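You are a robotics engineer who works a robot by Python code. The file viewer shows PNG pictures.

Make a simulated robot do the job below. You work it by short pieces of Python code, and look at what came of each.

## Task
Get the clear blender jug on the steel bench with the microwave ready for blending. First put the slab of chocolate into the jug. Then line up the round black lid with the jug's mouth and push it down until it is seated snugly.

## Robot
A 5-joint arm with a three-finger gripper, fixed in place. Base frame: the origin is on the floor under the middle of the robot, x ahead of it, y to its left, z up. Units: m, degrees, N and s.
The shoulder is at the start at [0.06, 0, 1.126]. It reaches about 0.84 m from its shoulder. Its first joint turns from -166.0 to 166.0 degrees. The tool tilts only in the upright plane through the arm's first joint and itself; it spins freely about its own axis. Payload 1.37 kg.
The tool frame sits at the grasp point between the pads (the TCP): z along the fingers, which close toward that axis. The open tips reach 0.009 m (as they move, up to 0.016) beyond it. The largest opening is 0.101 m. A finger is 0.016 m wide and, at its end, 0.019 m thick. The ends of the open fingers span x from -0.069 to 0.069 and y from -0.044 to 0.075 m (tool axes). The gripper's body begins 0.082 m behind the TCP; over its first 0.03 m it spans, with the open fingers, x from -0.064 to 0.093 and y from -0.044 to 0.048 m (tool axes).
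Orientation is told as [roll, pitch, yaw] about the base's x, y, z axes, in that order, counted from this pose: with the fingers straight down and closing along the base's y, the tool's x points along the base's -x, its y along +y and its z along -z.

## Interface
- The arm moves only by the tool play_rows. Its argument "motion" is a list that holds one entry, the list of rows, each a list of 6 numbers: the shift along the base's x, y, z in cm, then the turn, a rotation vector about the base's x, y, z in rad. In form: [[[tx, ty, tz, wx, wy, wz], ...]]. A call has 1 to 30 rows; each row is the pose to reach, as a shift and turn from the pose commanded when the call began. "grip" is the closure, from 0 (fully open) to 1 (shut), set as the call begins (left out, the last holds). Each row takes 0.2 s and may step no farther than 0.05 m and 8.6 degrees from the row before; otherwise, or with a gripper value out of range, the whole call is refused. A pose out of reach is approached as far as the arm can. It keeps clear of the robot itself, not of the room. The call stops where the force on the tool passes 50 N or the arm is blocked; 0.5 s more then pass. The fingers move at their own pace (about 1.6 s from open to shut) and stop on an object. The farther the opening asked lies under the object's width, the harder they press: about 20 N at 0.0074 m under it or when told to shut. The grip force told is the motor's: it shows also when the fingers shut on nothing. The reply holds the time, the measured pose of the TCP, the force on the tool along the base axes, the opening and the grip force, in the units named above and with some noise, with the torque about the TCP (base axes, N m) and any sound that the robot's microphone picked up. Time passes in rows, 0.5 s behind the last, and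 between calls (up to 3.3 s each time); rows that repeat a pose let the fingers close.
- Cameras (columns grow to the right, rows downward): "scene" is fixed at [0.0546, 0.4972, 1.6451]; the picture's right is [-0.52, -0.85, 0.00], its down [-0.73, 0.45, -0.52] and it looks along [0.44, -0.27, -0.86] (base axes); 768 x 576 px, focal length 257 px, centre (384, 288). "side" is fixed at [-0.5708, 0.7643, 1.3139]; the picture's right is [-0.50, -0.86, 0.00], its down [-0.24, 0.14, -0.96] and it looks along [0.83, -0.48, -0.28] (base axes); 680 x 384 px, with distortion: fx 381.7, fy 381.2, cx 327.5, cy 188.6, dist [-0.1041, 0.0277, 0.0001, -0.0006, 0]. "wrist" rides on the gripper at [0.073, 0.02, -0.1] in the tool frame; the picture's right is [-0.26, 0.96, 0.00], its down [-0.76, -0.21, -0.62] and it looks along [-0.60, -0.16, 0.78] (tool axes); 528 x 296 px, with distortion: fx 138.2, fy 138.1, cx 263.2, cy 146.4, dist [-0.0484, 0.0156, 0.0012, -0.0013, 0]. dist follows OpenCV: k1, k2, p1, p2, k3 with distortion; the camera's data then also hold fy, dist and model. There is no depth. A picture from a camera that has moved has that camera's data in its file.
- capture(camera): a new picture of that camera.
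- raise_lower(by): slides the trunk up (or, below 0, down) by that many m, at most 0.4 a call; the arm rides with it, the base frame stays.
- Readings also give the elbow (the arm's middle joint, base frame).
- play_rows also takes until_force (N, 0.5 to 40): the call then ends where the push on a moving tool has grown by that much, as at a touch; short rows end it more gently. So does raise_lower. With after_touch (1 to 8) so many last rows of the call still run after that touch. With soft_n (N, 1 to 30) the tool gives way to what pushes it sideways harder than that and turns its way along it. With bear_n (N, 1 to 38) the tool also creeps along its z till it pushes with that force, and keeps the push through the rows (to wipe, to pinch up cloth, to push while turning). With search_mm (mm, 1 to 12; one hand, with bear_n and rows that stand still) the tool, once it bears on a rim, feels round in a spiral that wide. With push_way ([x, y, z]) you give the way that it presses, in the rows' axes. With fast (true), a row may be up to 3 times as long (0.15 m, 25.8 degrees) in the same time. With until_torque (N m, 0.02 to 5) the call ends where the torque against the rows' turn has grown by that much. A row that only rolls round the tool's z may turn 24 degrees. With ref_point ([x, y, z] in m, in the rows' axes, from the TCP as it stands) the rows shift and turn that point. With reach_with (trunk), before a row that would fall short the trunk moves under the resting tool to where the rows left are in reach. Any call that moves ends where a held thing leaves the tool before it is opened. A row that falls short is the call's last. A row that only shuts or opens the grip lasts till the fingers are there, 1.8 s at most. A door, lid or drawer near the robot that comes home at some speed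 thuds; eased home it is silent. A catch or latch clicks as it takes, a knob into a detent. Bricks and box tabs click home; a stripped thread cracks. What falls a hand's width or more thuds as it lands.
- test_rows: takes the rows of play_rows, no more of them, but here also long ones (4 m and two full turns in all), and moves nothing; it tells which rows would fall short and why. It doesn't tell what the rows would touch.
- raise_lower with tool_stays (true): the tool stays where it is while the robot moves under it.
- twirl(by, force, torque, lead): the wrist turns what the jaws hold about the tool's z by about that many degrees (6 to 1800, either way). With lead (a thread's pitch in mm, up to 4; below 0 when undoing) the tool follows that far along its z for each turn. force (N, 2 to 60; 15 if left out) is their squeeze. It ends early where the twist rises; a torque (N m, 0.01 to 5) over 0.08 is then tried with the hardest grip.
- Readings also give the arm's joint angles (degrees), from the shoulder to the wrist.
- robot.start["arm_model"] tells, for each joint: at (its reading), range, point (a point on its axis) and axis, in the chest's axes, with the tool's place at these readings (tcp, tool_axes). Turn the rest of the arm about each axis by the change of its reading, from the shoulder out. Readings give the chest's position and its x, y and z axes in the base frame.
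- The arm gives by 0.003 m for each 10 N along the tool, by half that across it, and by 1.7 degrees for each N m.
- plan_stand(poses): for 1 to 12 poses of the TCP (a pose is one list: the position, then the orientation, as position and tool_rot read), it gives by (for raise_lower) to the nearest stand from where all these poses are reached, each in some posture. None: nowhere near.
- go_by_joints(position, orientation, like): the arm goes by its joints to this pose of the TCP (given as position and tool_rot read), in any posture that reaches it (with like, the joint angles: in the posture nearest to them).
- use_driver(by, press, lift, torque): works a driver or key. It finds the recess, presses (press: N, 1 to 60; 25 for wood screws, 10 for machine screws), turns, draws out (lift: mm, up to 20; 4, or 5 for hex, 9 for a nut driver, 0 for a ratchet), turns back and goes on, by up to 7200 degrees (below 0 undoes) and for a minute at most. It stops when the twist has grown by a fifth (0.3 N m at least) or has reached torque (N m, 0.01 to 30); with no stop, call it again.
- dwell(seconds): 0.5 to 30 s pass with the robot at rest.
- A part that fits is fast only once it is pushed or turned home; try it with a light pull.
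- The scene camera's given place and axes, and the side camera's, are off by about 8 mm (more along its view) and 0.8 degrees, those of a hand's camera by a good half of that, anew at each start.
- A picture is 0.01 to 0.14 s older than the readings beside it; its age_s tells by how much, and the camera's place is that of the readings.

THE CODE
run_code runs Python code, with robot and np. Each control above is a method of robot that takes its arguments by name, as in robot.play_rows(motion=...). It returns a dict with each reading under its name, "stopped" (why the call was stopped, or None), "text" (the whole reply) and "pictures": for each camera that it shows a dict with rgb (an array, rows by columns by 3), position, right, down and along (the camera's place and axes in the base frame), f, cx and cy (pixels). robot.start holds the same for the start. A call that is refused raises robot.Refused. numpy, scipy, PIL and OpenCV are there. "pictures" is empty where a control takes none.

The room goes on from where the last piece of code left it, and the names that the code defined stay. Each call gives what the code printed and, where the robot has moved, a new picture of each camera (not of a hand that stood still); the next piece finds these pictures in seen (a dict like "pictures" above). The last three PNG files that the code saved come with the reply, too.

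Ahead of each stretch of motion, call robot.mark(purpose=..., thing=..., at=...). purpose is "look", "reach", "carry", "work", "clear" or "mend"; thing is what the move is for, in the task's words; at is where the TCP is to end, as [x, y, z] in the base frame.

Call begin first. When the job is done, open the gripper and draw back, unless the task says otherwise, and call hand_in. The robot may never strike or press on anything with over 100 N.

Request:
begin()

```text
The code runs in /workdir/runs/start0.
clock: 0.0
position: [0.3631, -0.0532, 1.3414]
tool_rot: [0.0, 0.1, 0.0]
ft_force: [-0.3, 0.0, -0.2]
wrist_torque: [0.04, -0.02, -0.02]
opening: 0.0982
grasp_force: 0.0
joint angles: [10.1, 6.2, 0.0, 64.7, 0.0, 109.1, -10.1]
elbow: [0.1288, -0.013, 1.4583]
trunk travel left (down, up): [-0.525, 0.065]
chest position: [-0.0004, 0.0003, 1.1261]
chest axes: [[1.0, 0.0004, 0.0004], [-0.0004, 1.0, -0.0006], [-0.0004, 0.0006, 1.0]]
at 0 s; pictures: scene, wrist, side
```

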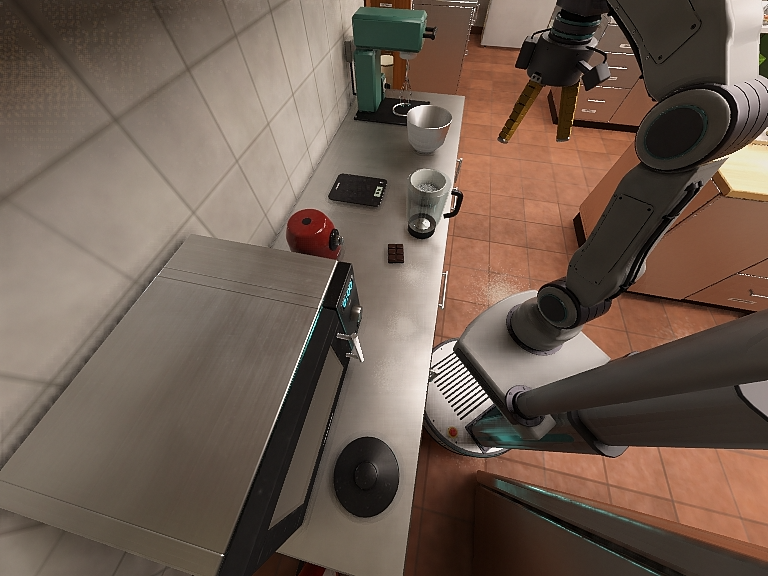

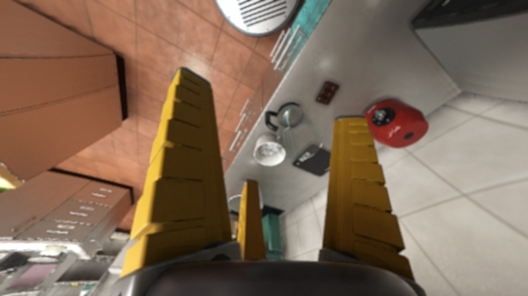

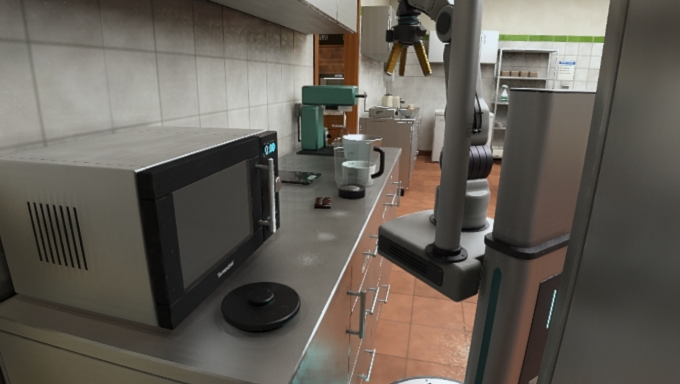

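```python
import numpy as np, cv2
from PIL import Image
s=robot.start
for k,v in s.items():
    if k!='pictures': print(k, v)
for k,p in s['pictures'].items():
    print(k,{a:b for a,b in p.items() if a!='rgb'})
def crop(p,box,sc,name):
    im=Image.fromarray(np.asarray(p['rgb']).astype(np.uint8)).crop(box)
    im=im.resize((im.width*sc,im.height*sc),Image.BICUBIC); im.save(name)
P=s['pictures']
crop(P['scene'],(350,150,490,280),7,'a.png')
crop(P['side'],(290,115,410,225),8,'b.png')
crop(P['scene'],(310,415,430,535),7,'c.png')
```

```text
stopped None
text clock: 0.0
position: [0.3631, -0.0532, 1.3414]
tool_rot: [0.0, 0.1, 0.0]
ft_force: [-0.3, 0.0, -0.2]
wrist_torque: [0.04, -0.02, -0.02]
opening: 0.0982
grasp_force: 0.0
joint angles: [10.1, 6.2, 0.0, 64.7, 0.0, 109.1, -10.1]
elbow: [0.1288, -0.013, 1.4583]
trunk travel left (down, up): [-0.525, 0.065]
chest position: [-0.0004, 0.0003, 1.1261]
chest axes: [[1.0, 0.0004, 0.0004], [-0.0004, 1.0, -0.0006], [-0.0004, 0.0006, 1.0]]
clock 0.0
position [0.3631, -0.0532, 1.3414]
tool_rot [0.0, 0.1, 0.0]
ft_force [-0.3, 0.0, -0.2]
wrist_torque [0.04, -0.02, -0.02]
opening 0.0982
grasp_force 0.0
joint angles [10.1, 6.2, 0.0, 64.7, 0.0, 109.1, -10.1]
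elbow [0.1288, -0.013, 1.4583]
trunk travel left (down, up) [-0.525, 0.065]
chest position [-0.0004, 0.0003, 1.1261]
chest axes [[1.0, 0.0004, 0.0004], [-0.0004, 1.0, -0.0006], [-0.0004, 0.0006, 1.0]]
arm_model {'at': [10.08, 6.23, 0.0, 64.71, 0.0, 109.06, -10.1], 'range': [[-164.0, 164.0], [-84.0, 118.0], [0.0, 0.0], [2.0, 147.0], [0.0, 0.0], [-115.0, 115.0], [-172.0, 172.0]], 'point': [[0.0604, -0.0006, -0.1563], [0.0605, -0.0007, 0.0001], [0.0714, -0.0026, 0.1008], [0.131, -0.0134, 0.332], [0.1982, -0.0253, 0.3925], [0.3648, -0.055, 0.4509], [0.3647, -0.0549, 0.3809]], 'axis': [[-0.0004, 0.0006, -1.0], [0.175, 0.9846, 0.0005], [0.0, 0.0, 0.0], [0.175, 0.9846, 0.0005], [0.0, 0.0, 0.0], [0.175, 0.9846, 0.0005], [-0.0004, 0.0006, -1.0]], 'slides': [False, False, False, False, False, False, False], 'tcp': [0.3647, -0.0548, 0.216], 'tool_axes': [[-1.0, -0.0004, 0.0004], [-0.0004, 1.0, 0.0006], [-0.0004, 0.0006, -1.0]]}
scene {'position': array([0.0546, 0.4972, 1.6451]), 'right': array([-0.5245, -0.8514,  0.    ]), 'down': array([-0.7288,  0.4489, -0.517 ]), 'along': array([ 0.4402, -0.2712, -0.856 ]), 'f': 257.4, 'cx': 384.0, 'cy': 288.0, 'age_s': 0.077}
wrist {'position': array([ 0.2911, -0.0322,  1.441 ]), 'right': array([ 2.634e-01,  9.647e-01, -6.000e-04]), 'down': array([ 0.7558, -0.2059,  0.6216]), 'along': array([ 0.5995, -0.1643, -0.7833]), 'f': 138.2, 'cx': 263.2, 'cy': 146.4, 'fy': 138.1, 'dist': array([-0.0484,  0.0156,  0.0012, -0.0013,  0.    ]), 'model': 'radial', 'age_s': 0.017}
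side {'position': array([-0.5708,  0.7643,  1.3139]), 'right': array([-0.5027, -0.8645,  0.    ]), 'down': array([-0.2389,  0.1389, -0.9611]), 'along': array([ 0.8308, -0.4831, -0.2763]), 'f': 381.7, 'cx': 327.5, 'cy': 188.6, 'fy': 381.2, 'dist': array([-1.041e-01,  2.770e-02,  1.000e-04, -6.000e-04,  0.000e+00]), 'model': 'radial', 'age_s': 0.058}
at 0 s; pictures: a.png, b.png, c.png
```

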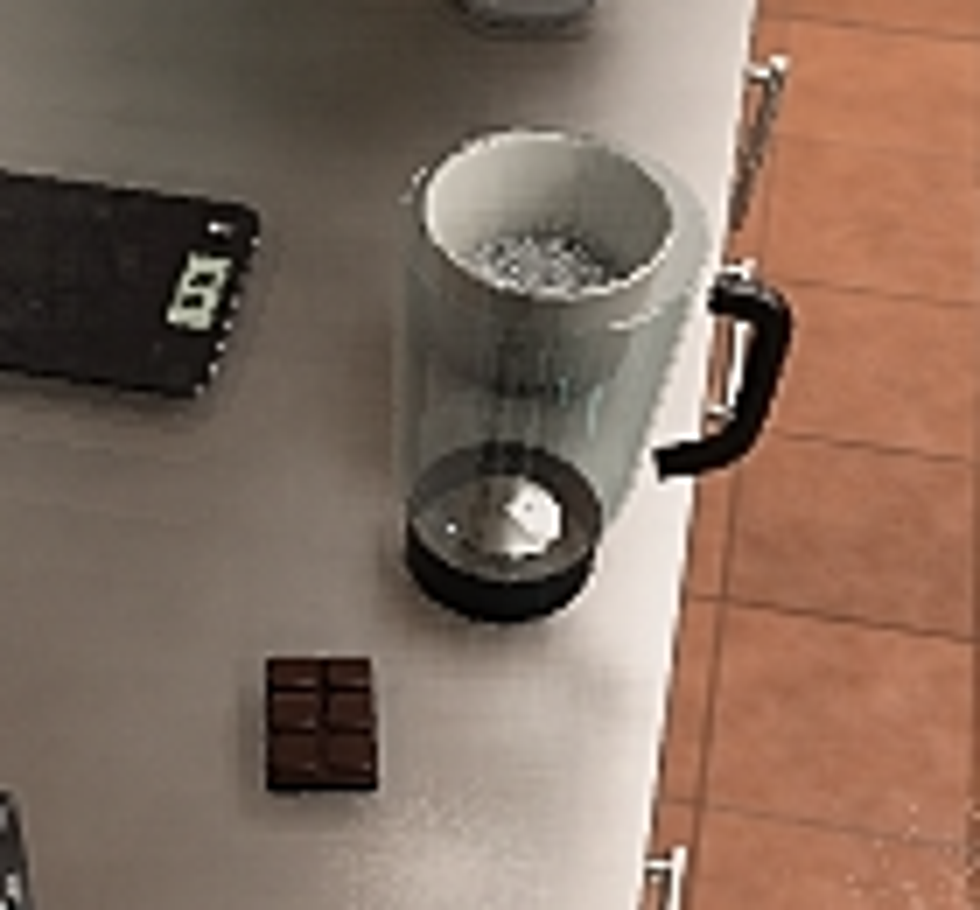

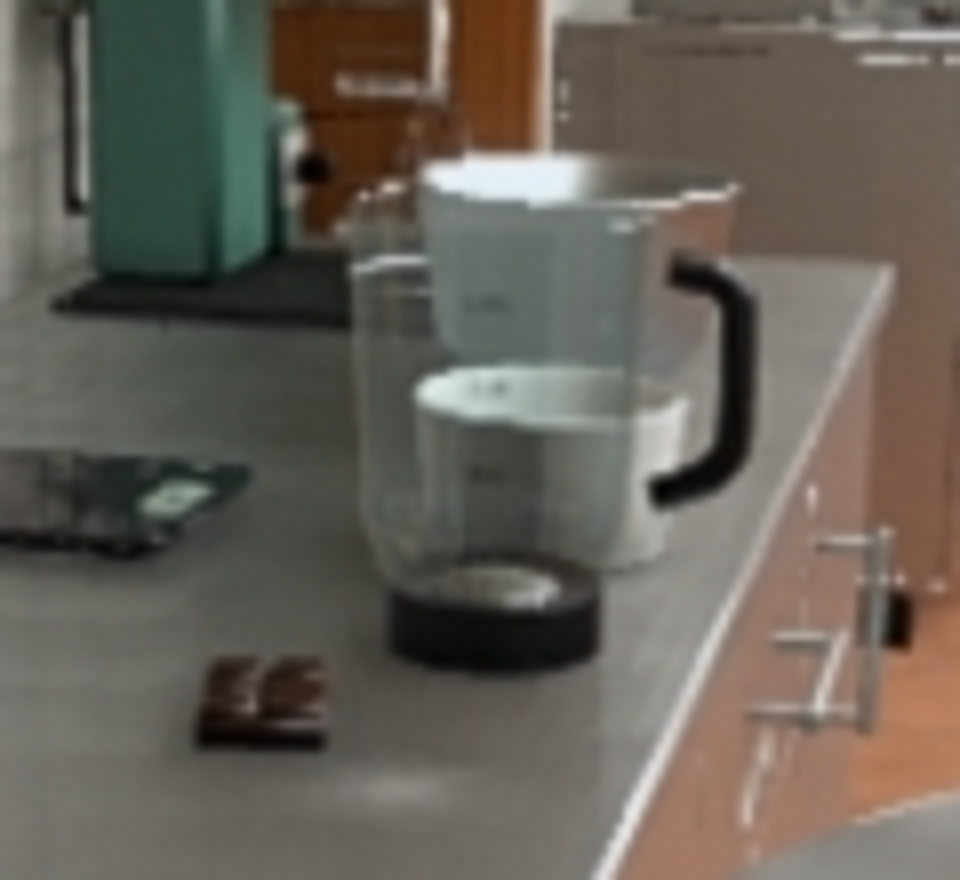

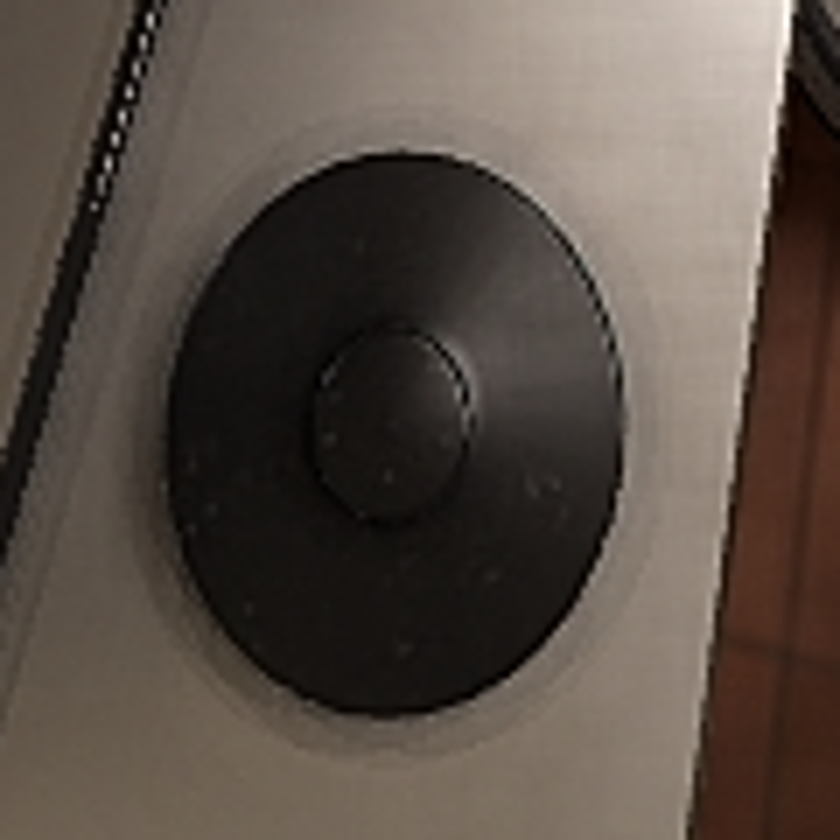

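```python
def KD(p):
    K=np.array([[p['f'],0,p['cx']],[0,p.get('fy',p['f']),p['cy']],[0,0,1.]])
    return K,np.array(p.get('dist',np.zeros(5)),float)
def Rc(p): 
    R=np.array([p['right'],p['down'],p['along']],float)
    u,_,vt=np.linalg.svd(R); return u@vt
def ray(p,u,v):
    K,D=KD(p)
    x=cv2.undistortPointsIter(np.array([[[u,v]]],float),K,D,None,None,(3,100,1e-10))[0,0]
    d=Rc(p).T@np.array([x[0],x[1],1]); return np.array(p['position'],float),d/np.linalg.norm(d)
def onz(p,u,v,z):
    o,d=ray(p,u,v); return o+d*(z-o[2])/d[2]
def proj(p,X):
    X=np.atleast_2d(X).astype(float); K,D=KD(p)
    Xc=(X-np.array(p['position']))@Rc(p).T
    return cv2.projectPoints(Xc,np.zeros(3),np.zeros(3),K,D)[0][:,0]
def tri(obs):
    A=np.zeros((3,3));b=np.zeros(3);rs=[]
    for p,u,v in obs:
        o,d=ray(p,u,v);M=np.eye(3)-np.outer(d,d);A+=M;b+=M@o;rs.append((o,M))
    X=np.linalg.solve(A,b); return X,[np.linalg.norm(M@(X-o)) for o,M in rs]
np.set_printoptions(precision=4,suppress=True)
crop(P['wrist'],(235,70,355,190),8,'a.png')
crop(P['side'],(210,265,315,345),9,'b.png')
def c2(x,y,box,sc): return (box[0]+(x+.5)/sc-.5, box[1]+(y+.5)/sc-.5)
sc_=lambda x,y:(P['scene'],*c2(x,y,(350,150),7))
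sd_=lambda x,y:(P['side'],*c2(x,y,(290,115),8))
print('choc nl',tri([sc_(267,790),sd_(196,745)]))
print('choc nr',tri([sc_(378,790),sd_(326,745)]))
print('choc fl',tri([sc_(267,660),sd_(210,660)]))
print('choc fr',tri([sc_(372,660),sd_(326,660)]))
print('jug base',tri([sc_(505,515),sd_(495,585)]))
print('lid',tri([(P['scene'],*c2(392,425,(310,415),7)),(P['side'],260.5,294)]))
```

```text
choc nl (array([0.5279, 0.1842, 0.8882]), [np.float64(0.004689517080793189), np.float64(0.004689517080793186)])
choc nr (array([0.4975, 0.1361, 0.8888]), [np.float64(0.0036519771846656142), np.float64(0.0036519771846657144)])
choc fl (array([0.5921, 0.1433, 0.9026]), [np.float64(0.005485233933152356), np.float64(0.005485233933152261)])
choc fr (array([0.5628, 0.0974, 0.9034]), [np.float64(0.0035355786855353296), np.float64(0.003535578685535464)])
jug base (array([ 0.6072, -0.0226,  0.9101]), [np.float64(0.004249650008603781), np.float64(0.00424965000860355)])
lid (array([0.0238, 0.563 , 0.9346]), [np.float64(0.0014051083881501862), np.float64(0.0014051083881499796)])
at 0 s; pictures: a.png, b.png
```

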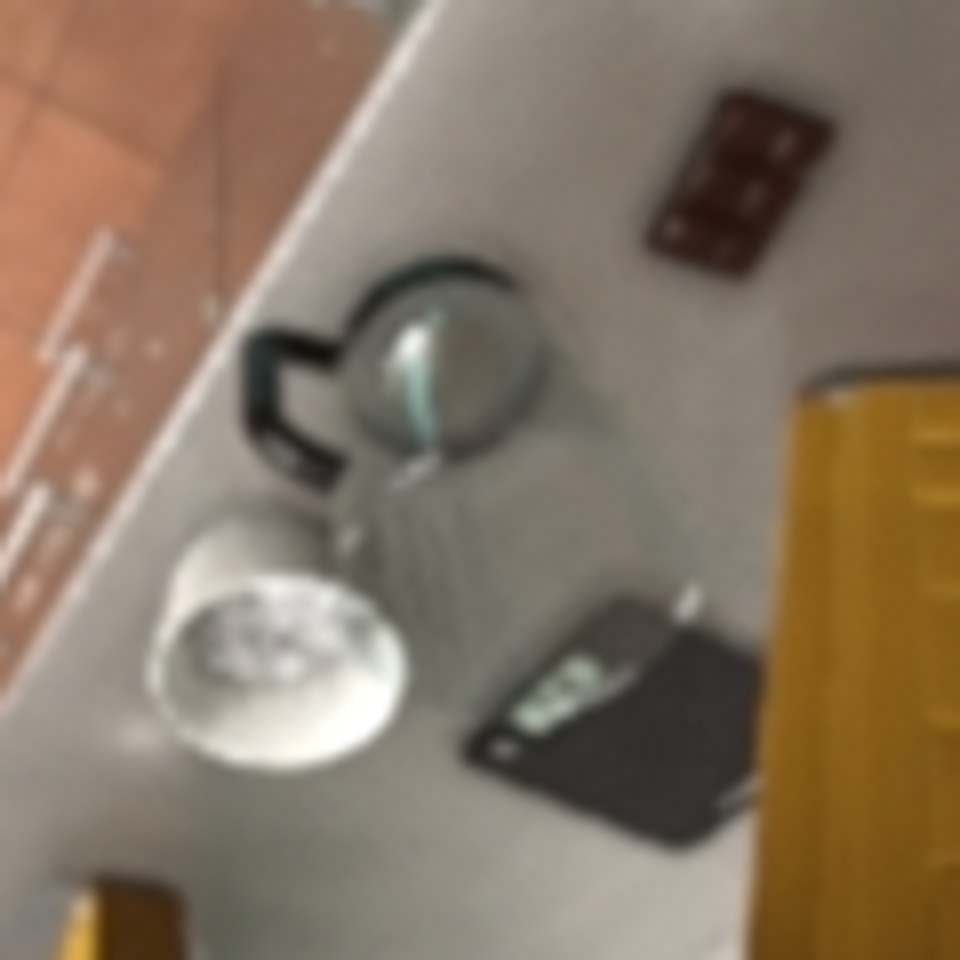

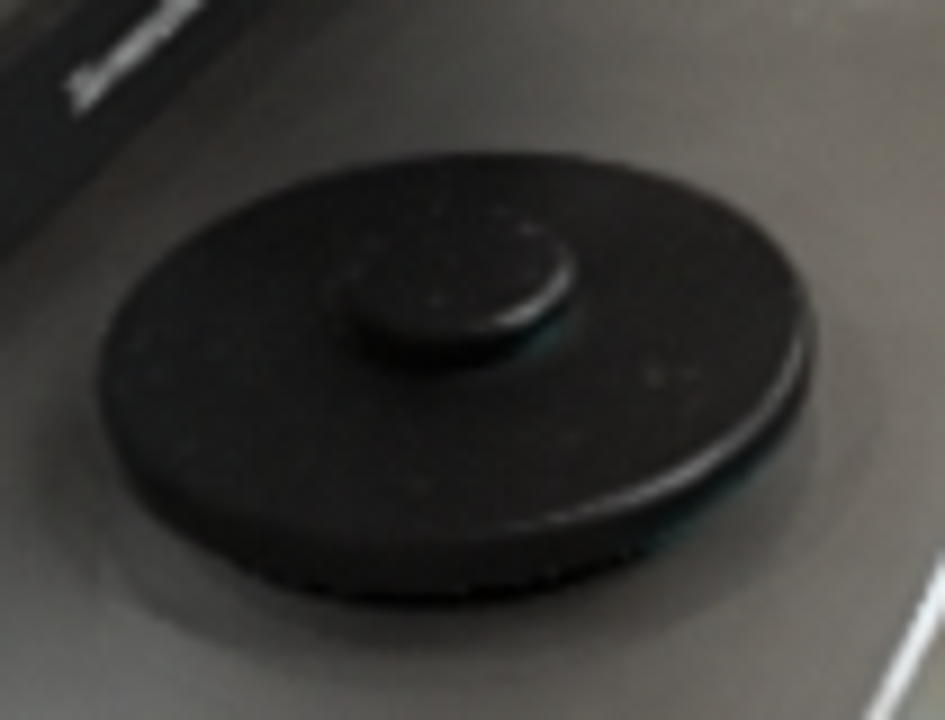

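```python
def avg(cam,n=12):
    ims=[];p=None
    for i in range(n):
        r=robot.capture(camera=cam); p=r['pictures'][cam]; ims.append(np.asarray(p['rgb'],float))
    p=dict(p); p['rgb']=np.mean(ims,0); p['sd']=np.std(ims,0).mean(); return p
A0={c:avg(c) for c in ['scene','side','wrist']}
print({c:A0[c]['sd'] for c in A0}); print(A0['wrist']['position'],A0['wrist']['along'])
def crop(p,box,sc,name,g=1.0,lo=0,hi=255,pts=None):
    a=np.asarray(p['rgb'],float)[box[1]:box[3],box[0]:box[2]]
    a=cv2.resize(a,None,fx=sc,fy=sc,interpolation=cv2.INTER_CUBIC)
    a=(np.clip((a-lo)/(hi-lo),0,1)**g*255).astype(np.uint8).copy()
    if pts is not None:
        for Q,col in pts:
            for u,v in np.atleast_2d(Q):
                cv2.circle(a,(int(round((u-box[0]+.5)*sc-.5)),int(round((v-box[1]+.5)*sc-.5))),1,col,-1)
    Image.fromarray(a).save(name)
crop(A0['scene'],(395,160,475,245),12,'a.png',lo=50,hi=210)
crop(A0['side'],(322,125,392,205),12,'b.png',lo=40,hi=200)
crop(A0['wrist'],(255,95,345,185),11,'c.png',lo=70,hi=180)
```

```text
{'scene': np.float64(0.7135517665756677), 'side': np.float64(0.7166818393562392), 'wrist': np.float64(6.366232904216428)}
[ 0.2911 -0.0322  1.441 ] [ 0.5995 -0.1643 -0.7833]
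at 0 s; pictures: a.png, b.png, c.png
```

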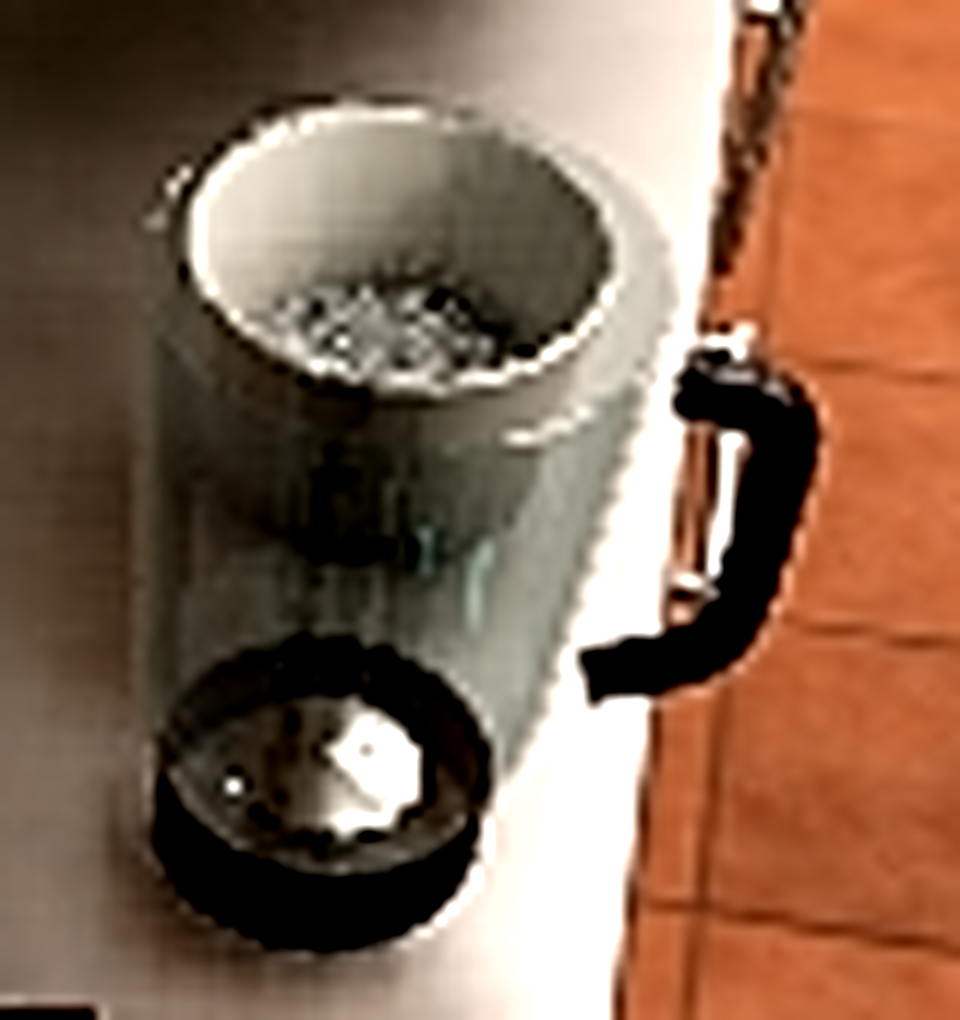

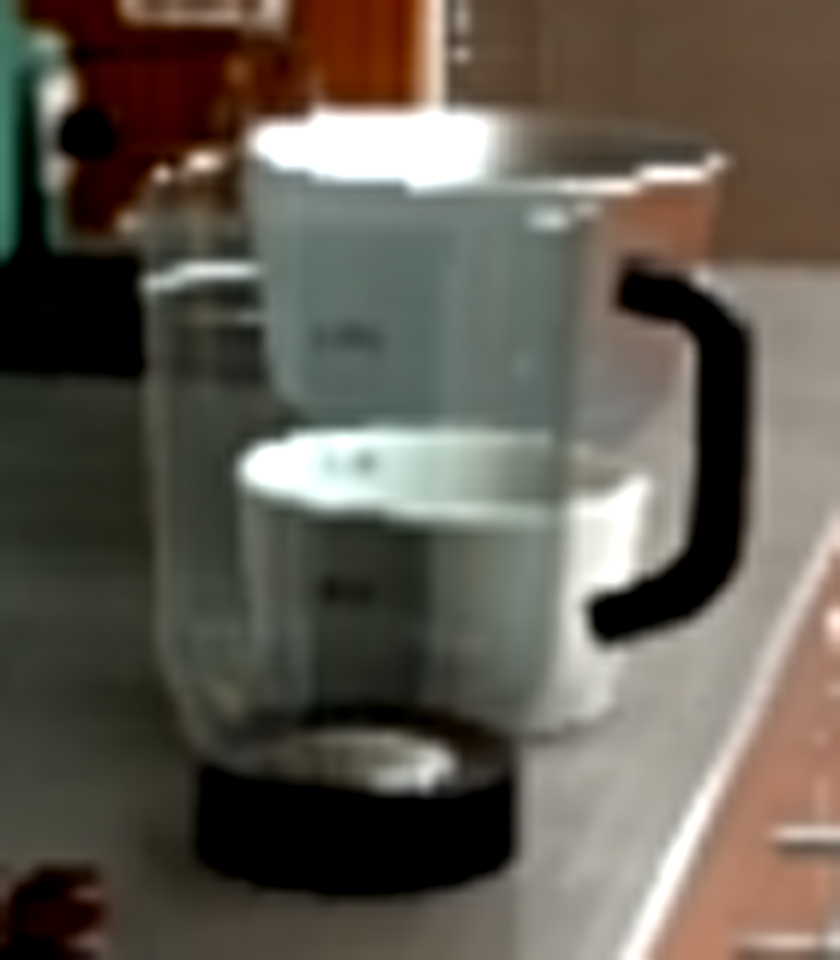

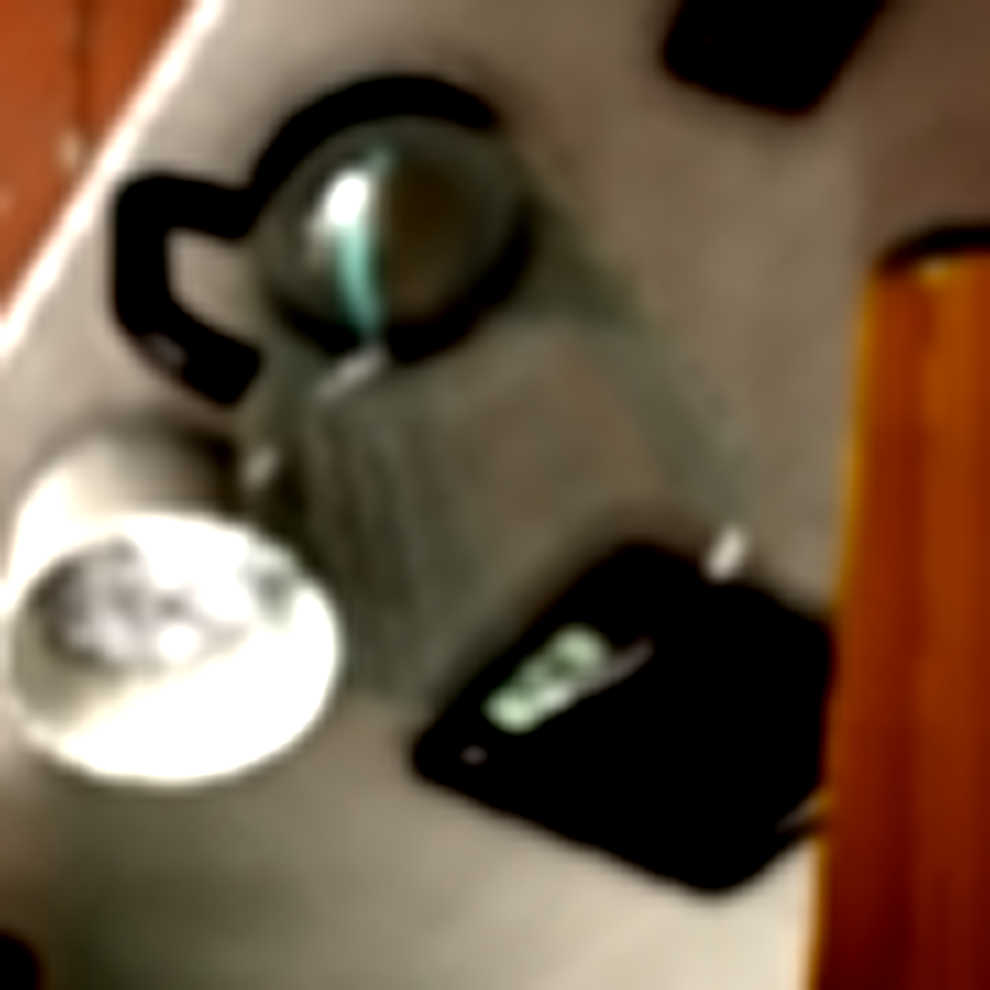

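```python
wr_=lambda x,y:(P['wrist'],*c2(x,y,(235,70),8))
# chocolate corners in wrist crop: near-left(+y) = (838,122), near-right=(732,84), far-right=(643,243), far-left=(742,280)
print('nl',tri([sc_(267,785),wr_(838,122)]))
print('nr',tri([sc_(378,785),wr_(732,84)]))
print('fl',tri([sc_(267,660),wr_(742,280)]))
print('fr',tri([sc_(372,660),wr_(643,243)]))
print('ctr',tri([sc_(321,724),wr_(738,182)]), tri([sd_(263,700),wr_(738,182)]), tri([sc_(321,724),wr_(738,182),sd_(263,700)]))
print('jugbase top',tri([sc_(505,515),wr_(445,375)]),tri([sd_(495,585),wr_(445,375)]))
S=lambda x,y:(A0['scene'],*c2(x,y,(395,160),12)); D=lambda x,y:(A0['side'],*c2(x,y,(322,125),12)); W=lambda x,y:(A0['wrist'],*c2(x,y,(255,95),11))
print('handle top',tri([S(685,390),D(622,285),W(250,380)]),tri([S(685,390),D(622,285)]),tri([S(685,390),W(250,380)]))
print('handle bot',tri([S(590,675),D(597,618),W(250,212)]),tri([S(590,675),D(597,618)]))
for z in (0.89,0.90,0.91):
    print(z,'choc',[onz(P['scene'],*c2(x,y,(350,150),7),z)[:2] for x,y in [(267,785),(378,785),(372,660),(267,660)]])
    print(z,'chocW',[onz(P['wrist'],*c2(x,y,(235,70),8),z)[:2] for x,y in [(838,122),(732,84),(643,243),(742,280)]])
for z in (1.08,1.10,1.12):
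    print(z,[onz(*S(x,y),z)[:2] for x,y in [(150,250),(685,290),(420,440)]], [onz(*D(x,y),z)[:2] for x,y in [(145,190),(595,200)]])
```

```text
nl (array([0.4962, 0.2016, 0.9261]), [np.float64(0.010777761904401276), np.float64(0.010777761904401417)])
nr (array([0.4675, 0.1546, 0.9266]), [np.float64(0.010692241661850947), np.float64(0.010692241661851083)])
fl (array([0.563 , 0.1596, 0.9262]), [np.float64(0.011718410165810128), np.float64(0.011718410165810102)])
fr (array([0.5326, 0.1133, 0.9272]), [np.float64(0.012955402060256133), np.float64(0.012955402060256178)])
ctr (array([0.5136, 0.1578, 0.9257]), [np.float64(0.01169110701230467), np.float64(0.011691107012304308)]) (array([0.5072, 0.1579, 0.9108]), [np.float64(0.0004909730394873165), np.float64(0.0004909730394871783)]) (array([0.5171, 0.1562, 0.9133]), [np.float64(0.015155635106033839), np.float64(0.010069783786312311), np.float64(0.006726740042393569)])
jugbase top (array([0.5657, 0.0089, 0.9475]), [np.float64(0.012243054814677194), np.float64(0.012243054814677273)]) (array([0.5613, 0.0055, 0.9272]), [np.float64(0.002046261214806939), np.float64(0.0020462612148071137)])
handle top (array([ 0.5219, -0.0543,  1.0816]), [np.float64(0.015457970870656906), np.float64(0.009152138024386872), np.float64(0.009376453091410506)]) (array([ 0.5547, -0.0839,  1.0665]), [np.float64(0.0030142164987243666), np.float64(0.003014216498724153)]) (array([ 0.5148, -0.046 ,  1.098 ]), [np.float64(0.010522994305643879), np.float64(0.010522994305643985)])
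handle bot (array([ 0.5212, -0.0471,  0.9813]), [np.float64(0.01757838949148742), np.float64(0.010888515635752301), np.float64(0.010493939410637101)]) (array([ 0.5575, -0.0796,  0.96  ]), [np.float64(0.0035908192168297754), np.float64(0.0035908192168297172)])
0.89 choc [array([0.5313, 0.1876]), array([0.5009, 0.1383]), array([0.5733, 0.0936]), array([0.6033, 0.1425])]
0.89 chocW [array([0.4988, 0.2128]), array([0.4685, 0.163 ]), array([0.5355, 0.1185]), array([0.5684, 0.168 ])]
0.9 choc [array([0.525 , 0.1917]), array([0.495, 0.143]), array([0.5664, 0.099 ]), array([0.5961, 0.1472])]
0.9 chocW [array([0.495 , 0.2083]), array([0.4653, 0.1595]), array([0.531 , 0.1158]), array([0.5634, 0.1644])]
0.91 choc [array([0.5187, 0.1958]), array([0.4891, 0.1478]), array([0.5595, 0.1043]), array([0.5888, 0.1519])]
0.91 chocW [array([0.4912, 0.2039]), array([0.4621, 0.1559]), array([0.5266, 0.1131]), array([0.5584, 0.1607])]
1.08 [array([0.6711, 0.0246]), array([ 0.577 , -0.0944]), array([0.5656, 0.0076])] [array([ 0.7204, -0.0147]), array([ 0.6296, -0.132 ])]
1.1 [array([0.6493, 0.0413]), array([ 0.5585, -0.0734]), array([0.5475, 0.0249])] [array([0.61  , 0.0519]), array([ 0.527 , -0.0554])]
1.12 [array([0.6274, 0.058 ]), array([ 0.5401, -0.0525]), array([0.5294, 0.0422])] [array([0.4996, 0.1185]), array([0.4243, 0.0213])]
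at 0 s; pictures: none, as the robot has not moved
```

```python
crop(A0['scene'],(485,0,635,155),6,'a.png',g=0.7)
crop(A0['side'],(370,0,460,90),10,'b.png',g=0.7)
crop(A0['wrist'],(0,0,528,296),2,'c.png',g=0.8)
```

```text
at 0 s; pictures: a.png, b.png, c.png
```

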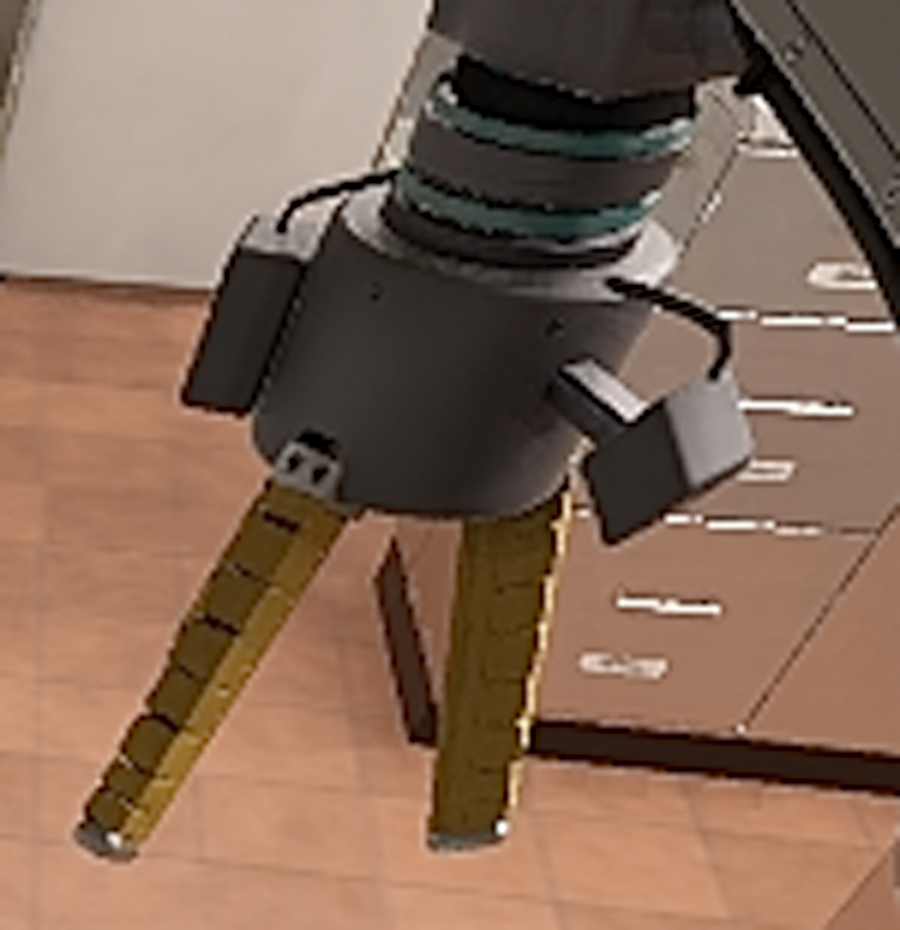

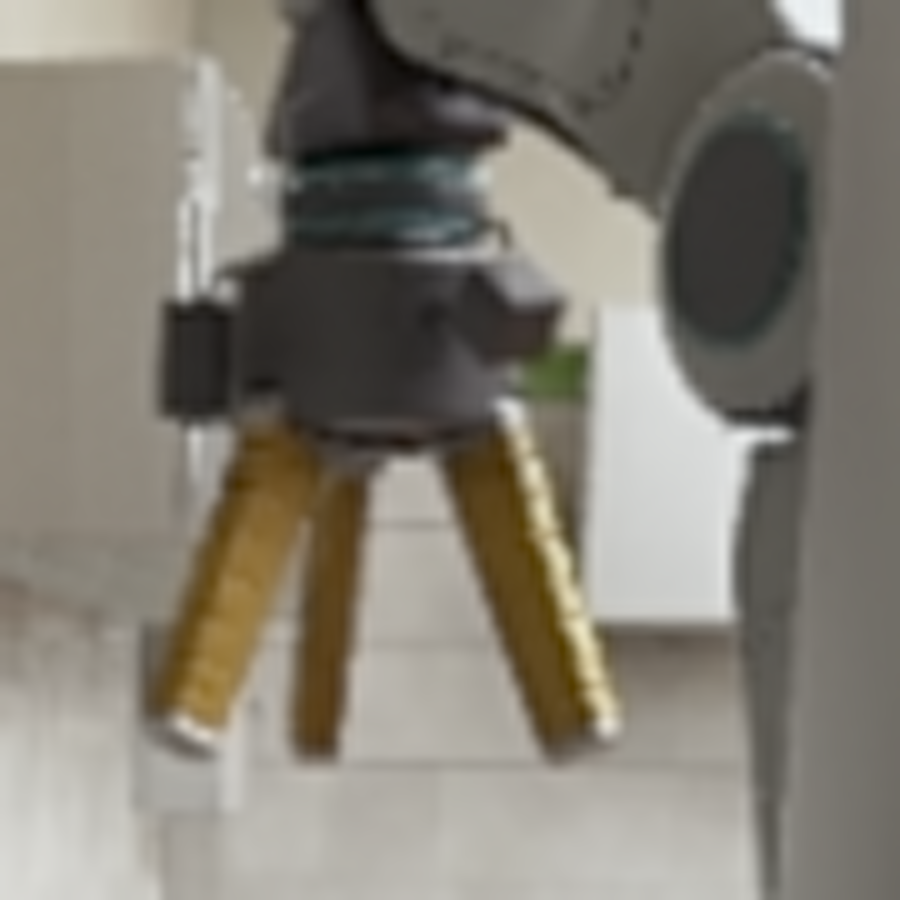

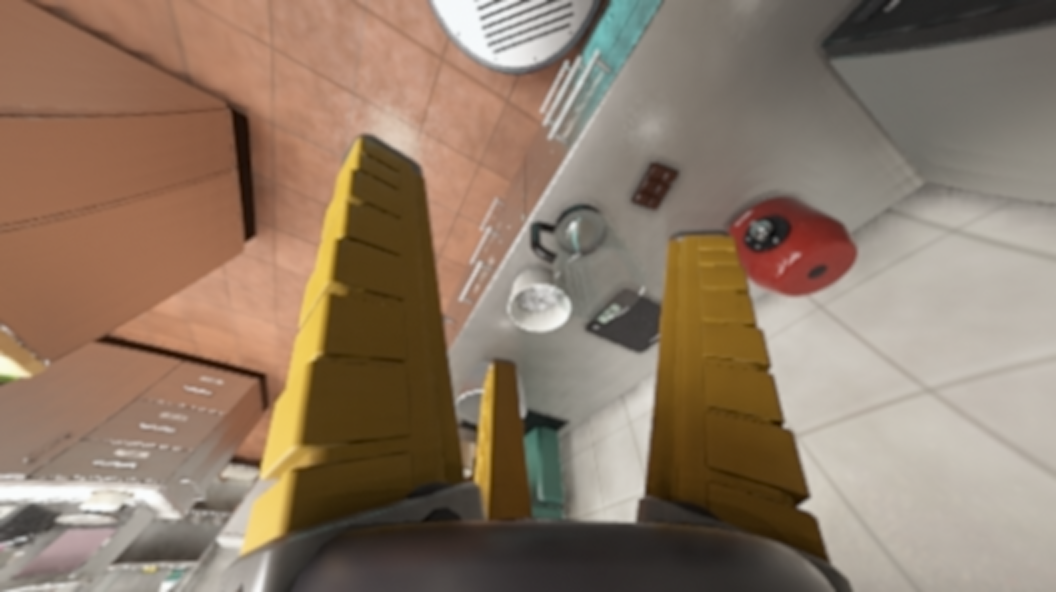

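```python
crop(A0['scene'],(270,160,410,300),7,'a.png',g=0.7)
crop(A0['wrist'],(280,0,500,190),5,'b.png',g=0.7)
crop(A0['side'],(120,120,340,340),5,'c.png',g=0.6)
```

```text
at 0 s; pictures: a.png, b.png, c.png
```

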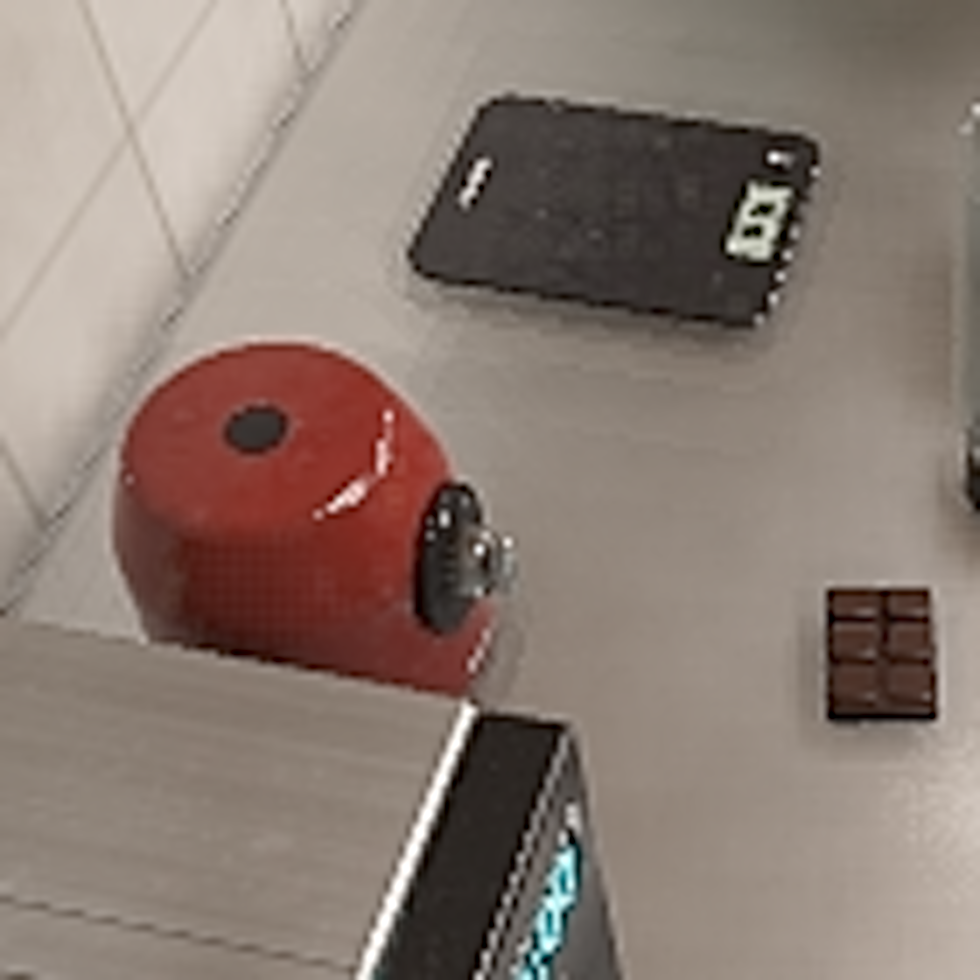

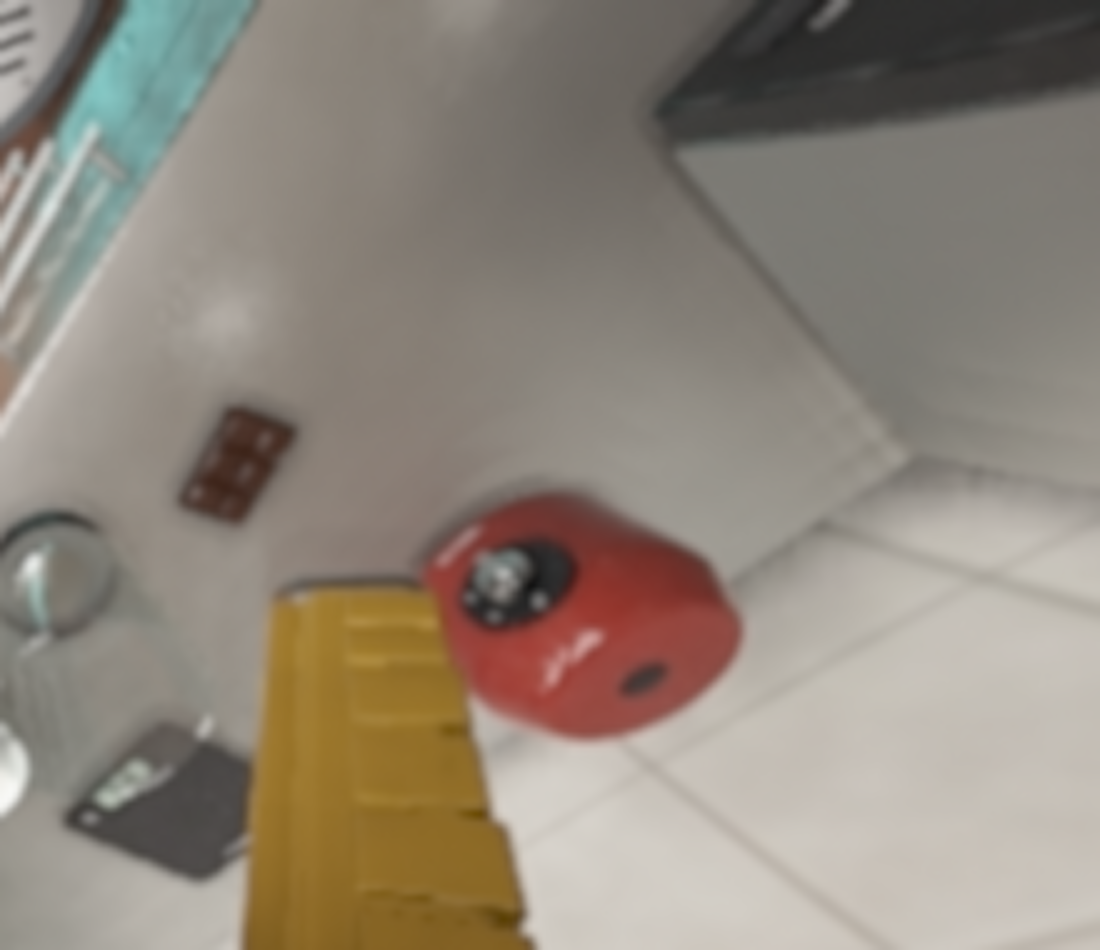

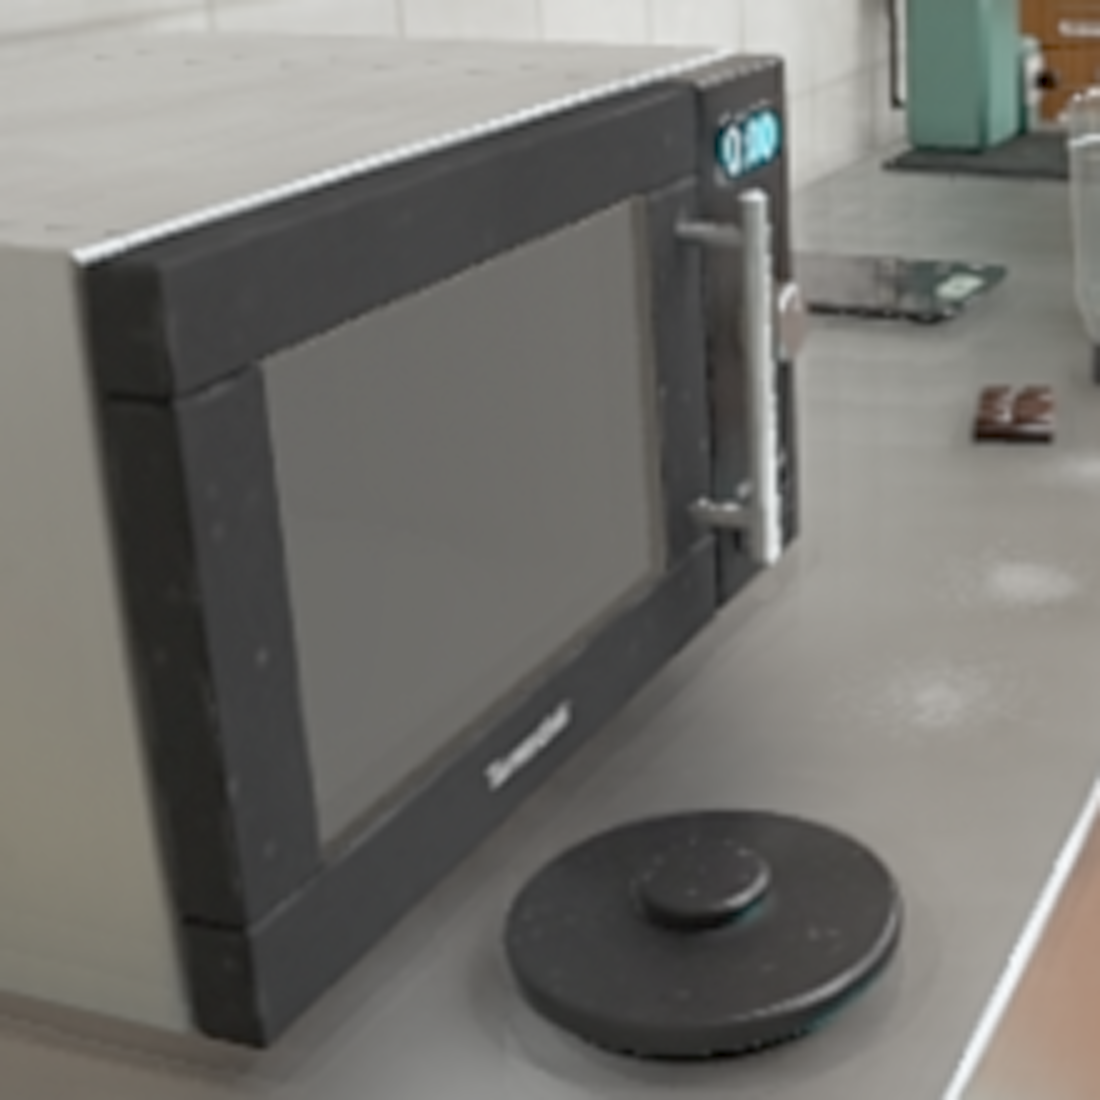

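```python
from scipy.optimize import least_squares
from scipy.spatial.transform import Rotation as Rot
def toolR(rpy): return Rot.from_euler('xyz',rpy,degrees=True).as_matrix()@np.diag([-1,1,-1.])
def corr(p,x):
    R=Rc(p); q=dict(p)
    q['position']=np.array(p['position'])+R.T@x[:3]
    R2=Rot.from_rotvec(x[3:6]).as_matrix()@R
    q['right'],q['down'],q['along']=R2; return q
OBS=[] # name, camkind, picture, u, v, sigma
def add(name,kind,p,box,sc,x,y,sig=0.5): OBS.append((name,kind,p,*c2(x,y,box,sc),sig))
SC,SD,W0=A0['scene'],A0['side'],A0['wrist']
for n,a,b,c in [('choc',(322,722),(263,696),(738,182))]:
    add(n,'scene',SC,(350,150),7,*a);add(n,'side',SD,(290,115),8,*b);add(n,'wrist',W0,(235,70),8,*c)
add('jb','scene',SC,(395,160),12,325,755);add('jb','side',SD,(322,125),12,357,752);add('jb','wrist',W0,(255,95),11,395,238,0.8)
add('ht','scene',SC,(395,160),12,685,390);add('ht','side',SD,(322,125),12,622,285);add('ht','wrist',W0,(255,95),11,245,380,0.8)
add('hb','scene',SC,(395,160),12,588,675);add('hb','side',SD,(322,125),12,597,618);add('hb','wrist',W0,(255,95),11,250,212,1)
add('tub','scene',SC,(395,160),12,402,248);add('tub','side',SD,(322,125),12,445,473);add('tub','wrist',W0,(255,95),11,172,645)
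add('disp','scene',SC,(270,160),7,760,222);add('disp','side',SD,(290,115),8,177,497);add('disp','wrist',W0,(255,95),11,547,680)
add('btn','scene',SC,(270,160),7,779,157);add('btn','side',SD,(290,115),8,200,468);add('btn','wrist',W0,(255,95),11,474,755)
add('red','scene',SC,(270,160),7,256,429);add('red','wrist',W0,(280,0),5,643,679)
add('mwt','scene',SC,(270,160),7,573,724);add('mwt','side',SD,(120,120),5,780,60)
add('mwb','wrist',W0,(280,0),5,657,110,1);add('mwb','side',SD,(120,120),5,798,537,1)
add('knob','scene',SC,(310,415),7,392,425);add('knob','side',SD,(210,265),9,455,272)
add('mwn','scene',SC,(0,0),1,218,549,1.5);add('mwn','side',SD,(120,120),5,80,258,1)
OBS=[o for o in OBS if o[0]!='mwn']
TIP=[] # kind,picture,u,v,pos,R,angle
R0=toolR(s['tool_rot']);p0=np.array(s['position'])
for kind,p,box,sc,x,y,ang in [('scene',SC,(485,0),6,105,842,90),('scene',SC,(485,0),6,470,838,-30),('side',SD,(370,0),10,185,738,90),('side',SD,(370,0),10,315,752,210),('side',SD,(370,0),10,583,742,-30)]:
    TIP.append((kind,p,*c2(x,y,box,sc),p0,R0,ang))
kinds=['scene','side','wrist']
def BA(extra=None,verbose=True):
    names=sorted({o[0] for o in OBS})
    X0=[tri([(o[2],o[3],o[4]) for o in OBS if o[0]==n])[0] for n in names]
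    def res(x):
        c={k:x[6*i:6*i+6] for i,k in enumerate(kinds)}; rt,zt=x[18:20]; X=dict(zip(names,x[20:].reshape(-1,3)))
        r=[]
        for n,k,p,u,v,sg in OBS: r+=list((proj(corr(p,c[k]),X[n])[0]-[u,v])/sg)
        for k,p,u,v,pp,RR,a in TIP:
            a=np.radians(a); r+=list((proj(corr(p,c[k]),pp+RR@[rt*np.cos(a),rt*np.sin(a),zt])[0]-[u,v])/0.7)
        for k in kinds:
            f=0.55 if k=='wrist' else 1
            r+=list(c[k]/(f*np.array([.005,.005,.009,.009,.009,.009])))
        r+=[(rt-.065)/.002,(zt-.0055)/.002]
        if extra: r+=extra(c,X)
        return np.array(r)
    x0=np.r_[np.zeros(18),.065,.0055,np.ravel(X0)]
    o=least_squares(res,x0,x_scale=0.01,loss='soft_l1',f_scale=2)
    x=o.x; C={k:x[6*i:6*i+6] for i,k in enumerate(kinds)}; X=dict(zip(names,x[20:].reshape(-1,3)))
    sd=np.sqrt(np.diag(np.linalg.inv(o.jac.T@o.jac)))
    if verbose:
        for k in kinds: print(k,C[k][:3]*1000,np.degrees(C[k][3:]))
        print(x[18:20],'cost',o.cost)
        for i,n in enumerate(names): print(n,X[n],sd[20+3*i:23+3*i]*1000,[np.round(o.fun[2*j:2*j+2]*ob[5],1).tolist() for j,ob in enumerate(OBS) if ob[0]==n])
        print('tips',o.fun[2*len(OBS):2*len(OBS)+2*len(TIP)]*.7)
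    return C,X
C,X=BA()
```

```text
scene [ 2.4093  4.872  10.2917] [ 0.8617 -0.3126 -0.672 ]
side [-0.9236 -1.455   0.9673] [-0.0554  0.1318  0.0953]
wrist [-0.0301  0.068  -0.4989] [ 0.1484 -0.0734  0.1453]
[0.0701 0.0051] cost 12.871428422656738
btn [0.848  0.0083 0.9242] [7.9938 4.2802 6.0387] [[-0.0, -0.1], [0.3, 0.2], [0.3, 0.1]]
choc [0.5089 0.1592 0.9141] [4.1497 3.2575 4.6889] [[0.0, 0.1], [0.4, 0.2], [0.5, 0.4]]
disp [0.8072 0.0459 0.9221] [7.2741 3.9489 5.7843] [[0.2, -0.2], [-0.2, 0.1], [0.1, -0.2]]
hb [ 0.5133 -0.0438  0.9788] [4.281  3.6848 4.5142] [[0.1, 0.1], [-0.3, -0.1], [-1.0, -0.1]]
ht [ 0.5126 -0.05    1.0795] [3.8225 3.2356 3.7775] [[-0.1, -0.3], [0.0, 0.1], [-0.1, -0.7]]
jb [0.5631 0.0079 0.9315] [4.7588 3.6312 4.9038] [[0.0, 0.2], [0.0, -0.1], [-0.0, 0.4]]
knob [0.0171 0.5668 0.9401] [4.188  4.2899 4.2792] [[0.1, -0.0], [-0.1, -0.0]]
mwb [0.3584 0.3856 0.9201] [4.5833 4.2276 4.9551] [[-0.6, -0.5], [-0.6, -0.4]]
mwt [0.3664 0.3805 1.1839] [3.2603 3.1878 3.1974] [[-0.2, 0.0], [0.2, -0.0]]
red [0.6711 0.3882 1.0545] [5.5309 3.8466 4.9712] [[-0.1, -0.1], [-0.0, -0.2]]
tub [ 0.6897 -0.1094  0.9835] [6.067  4.2775 5.1584] [[0.1, 0.4], [-0.2, -0.2], [-0.2, 0.3]]
tips [ 0.6371  0.5509 -0.5485 -0.3436 -0.2666  0.0623  0.2753 -0.5438  0.0022
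  0.1994]
at 0 s; pictures: none, as the robot has not moved
```

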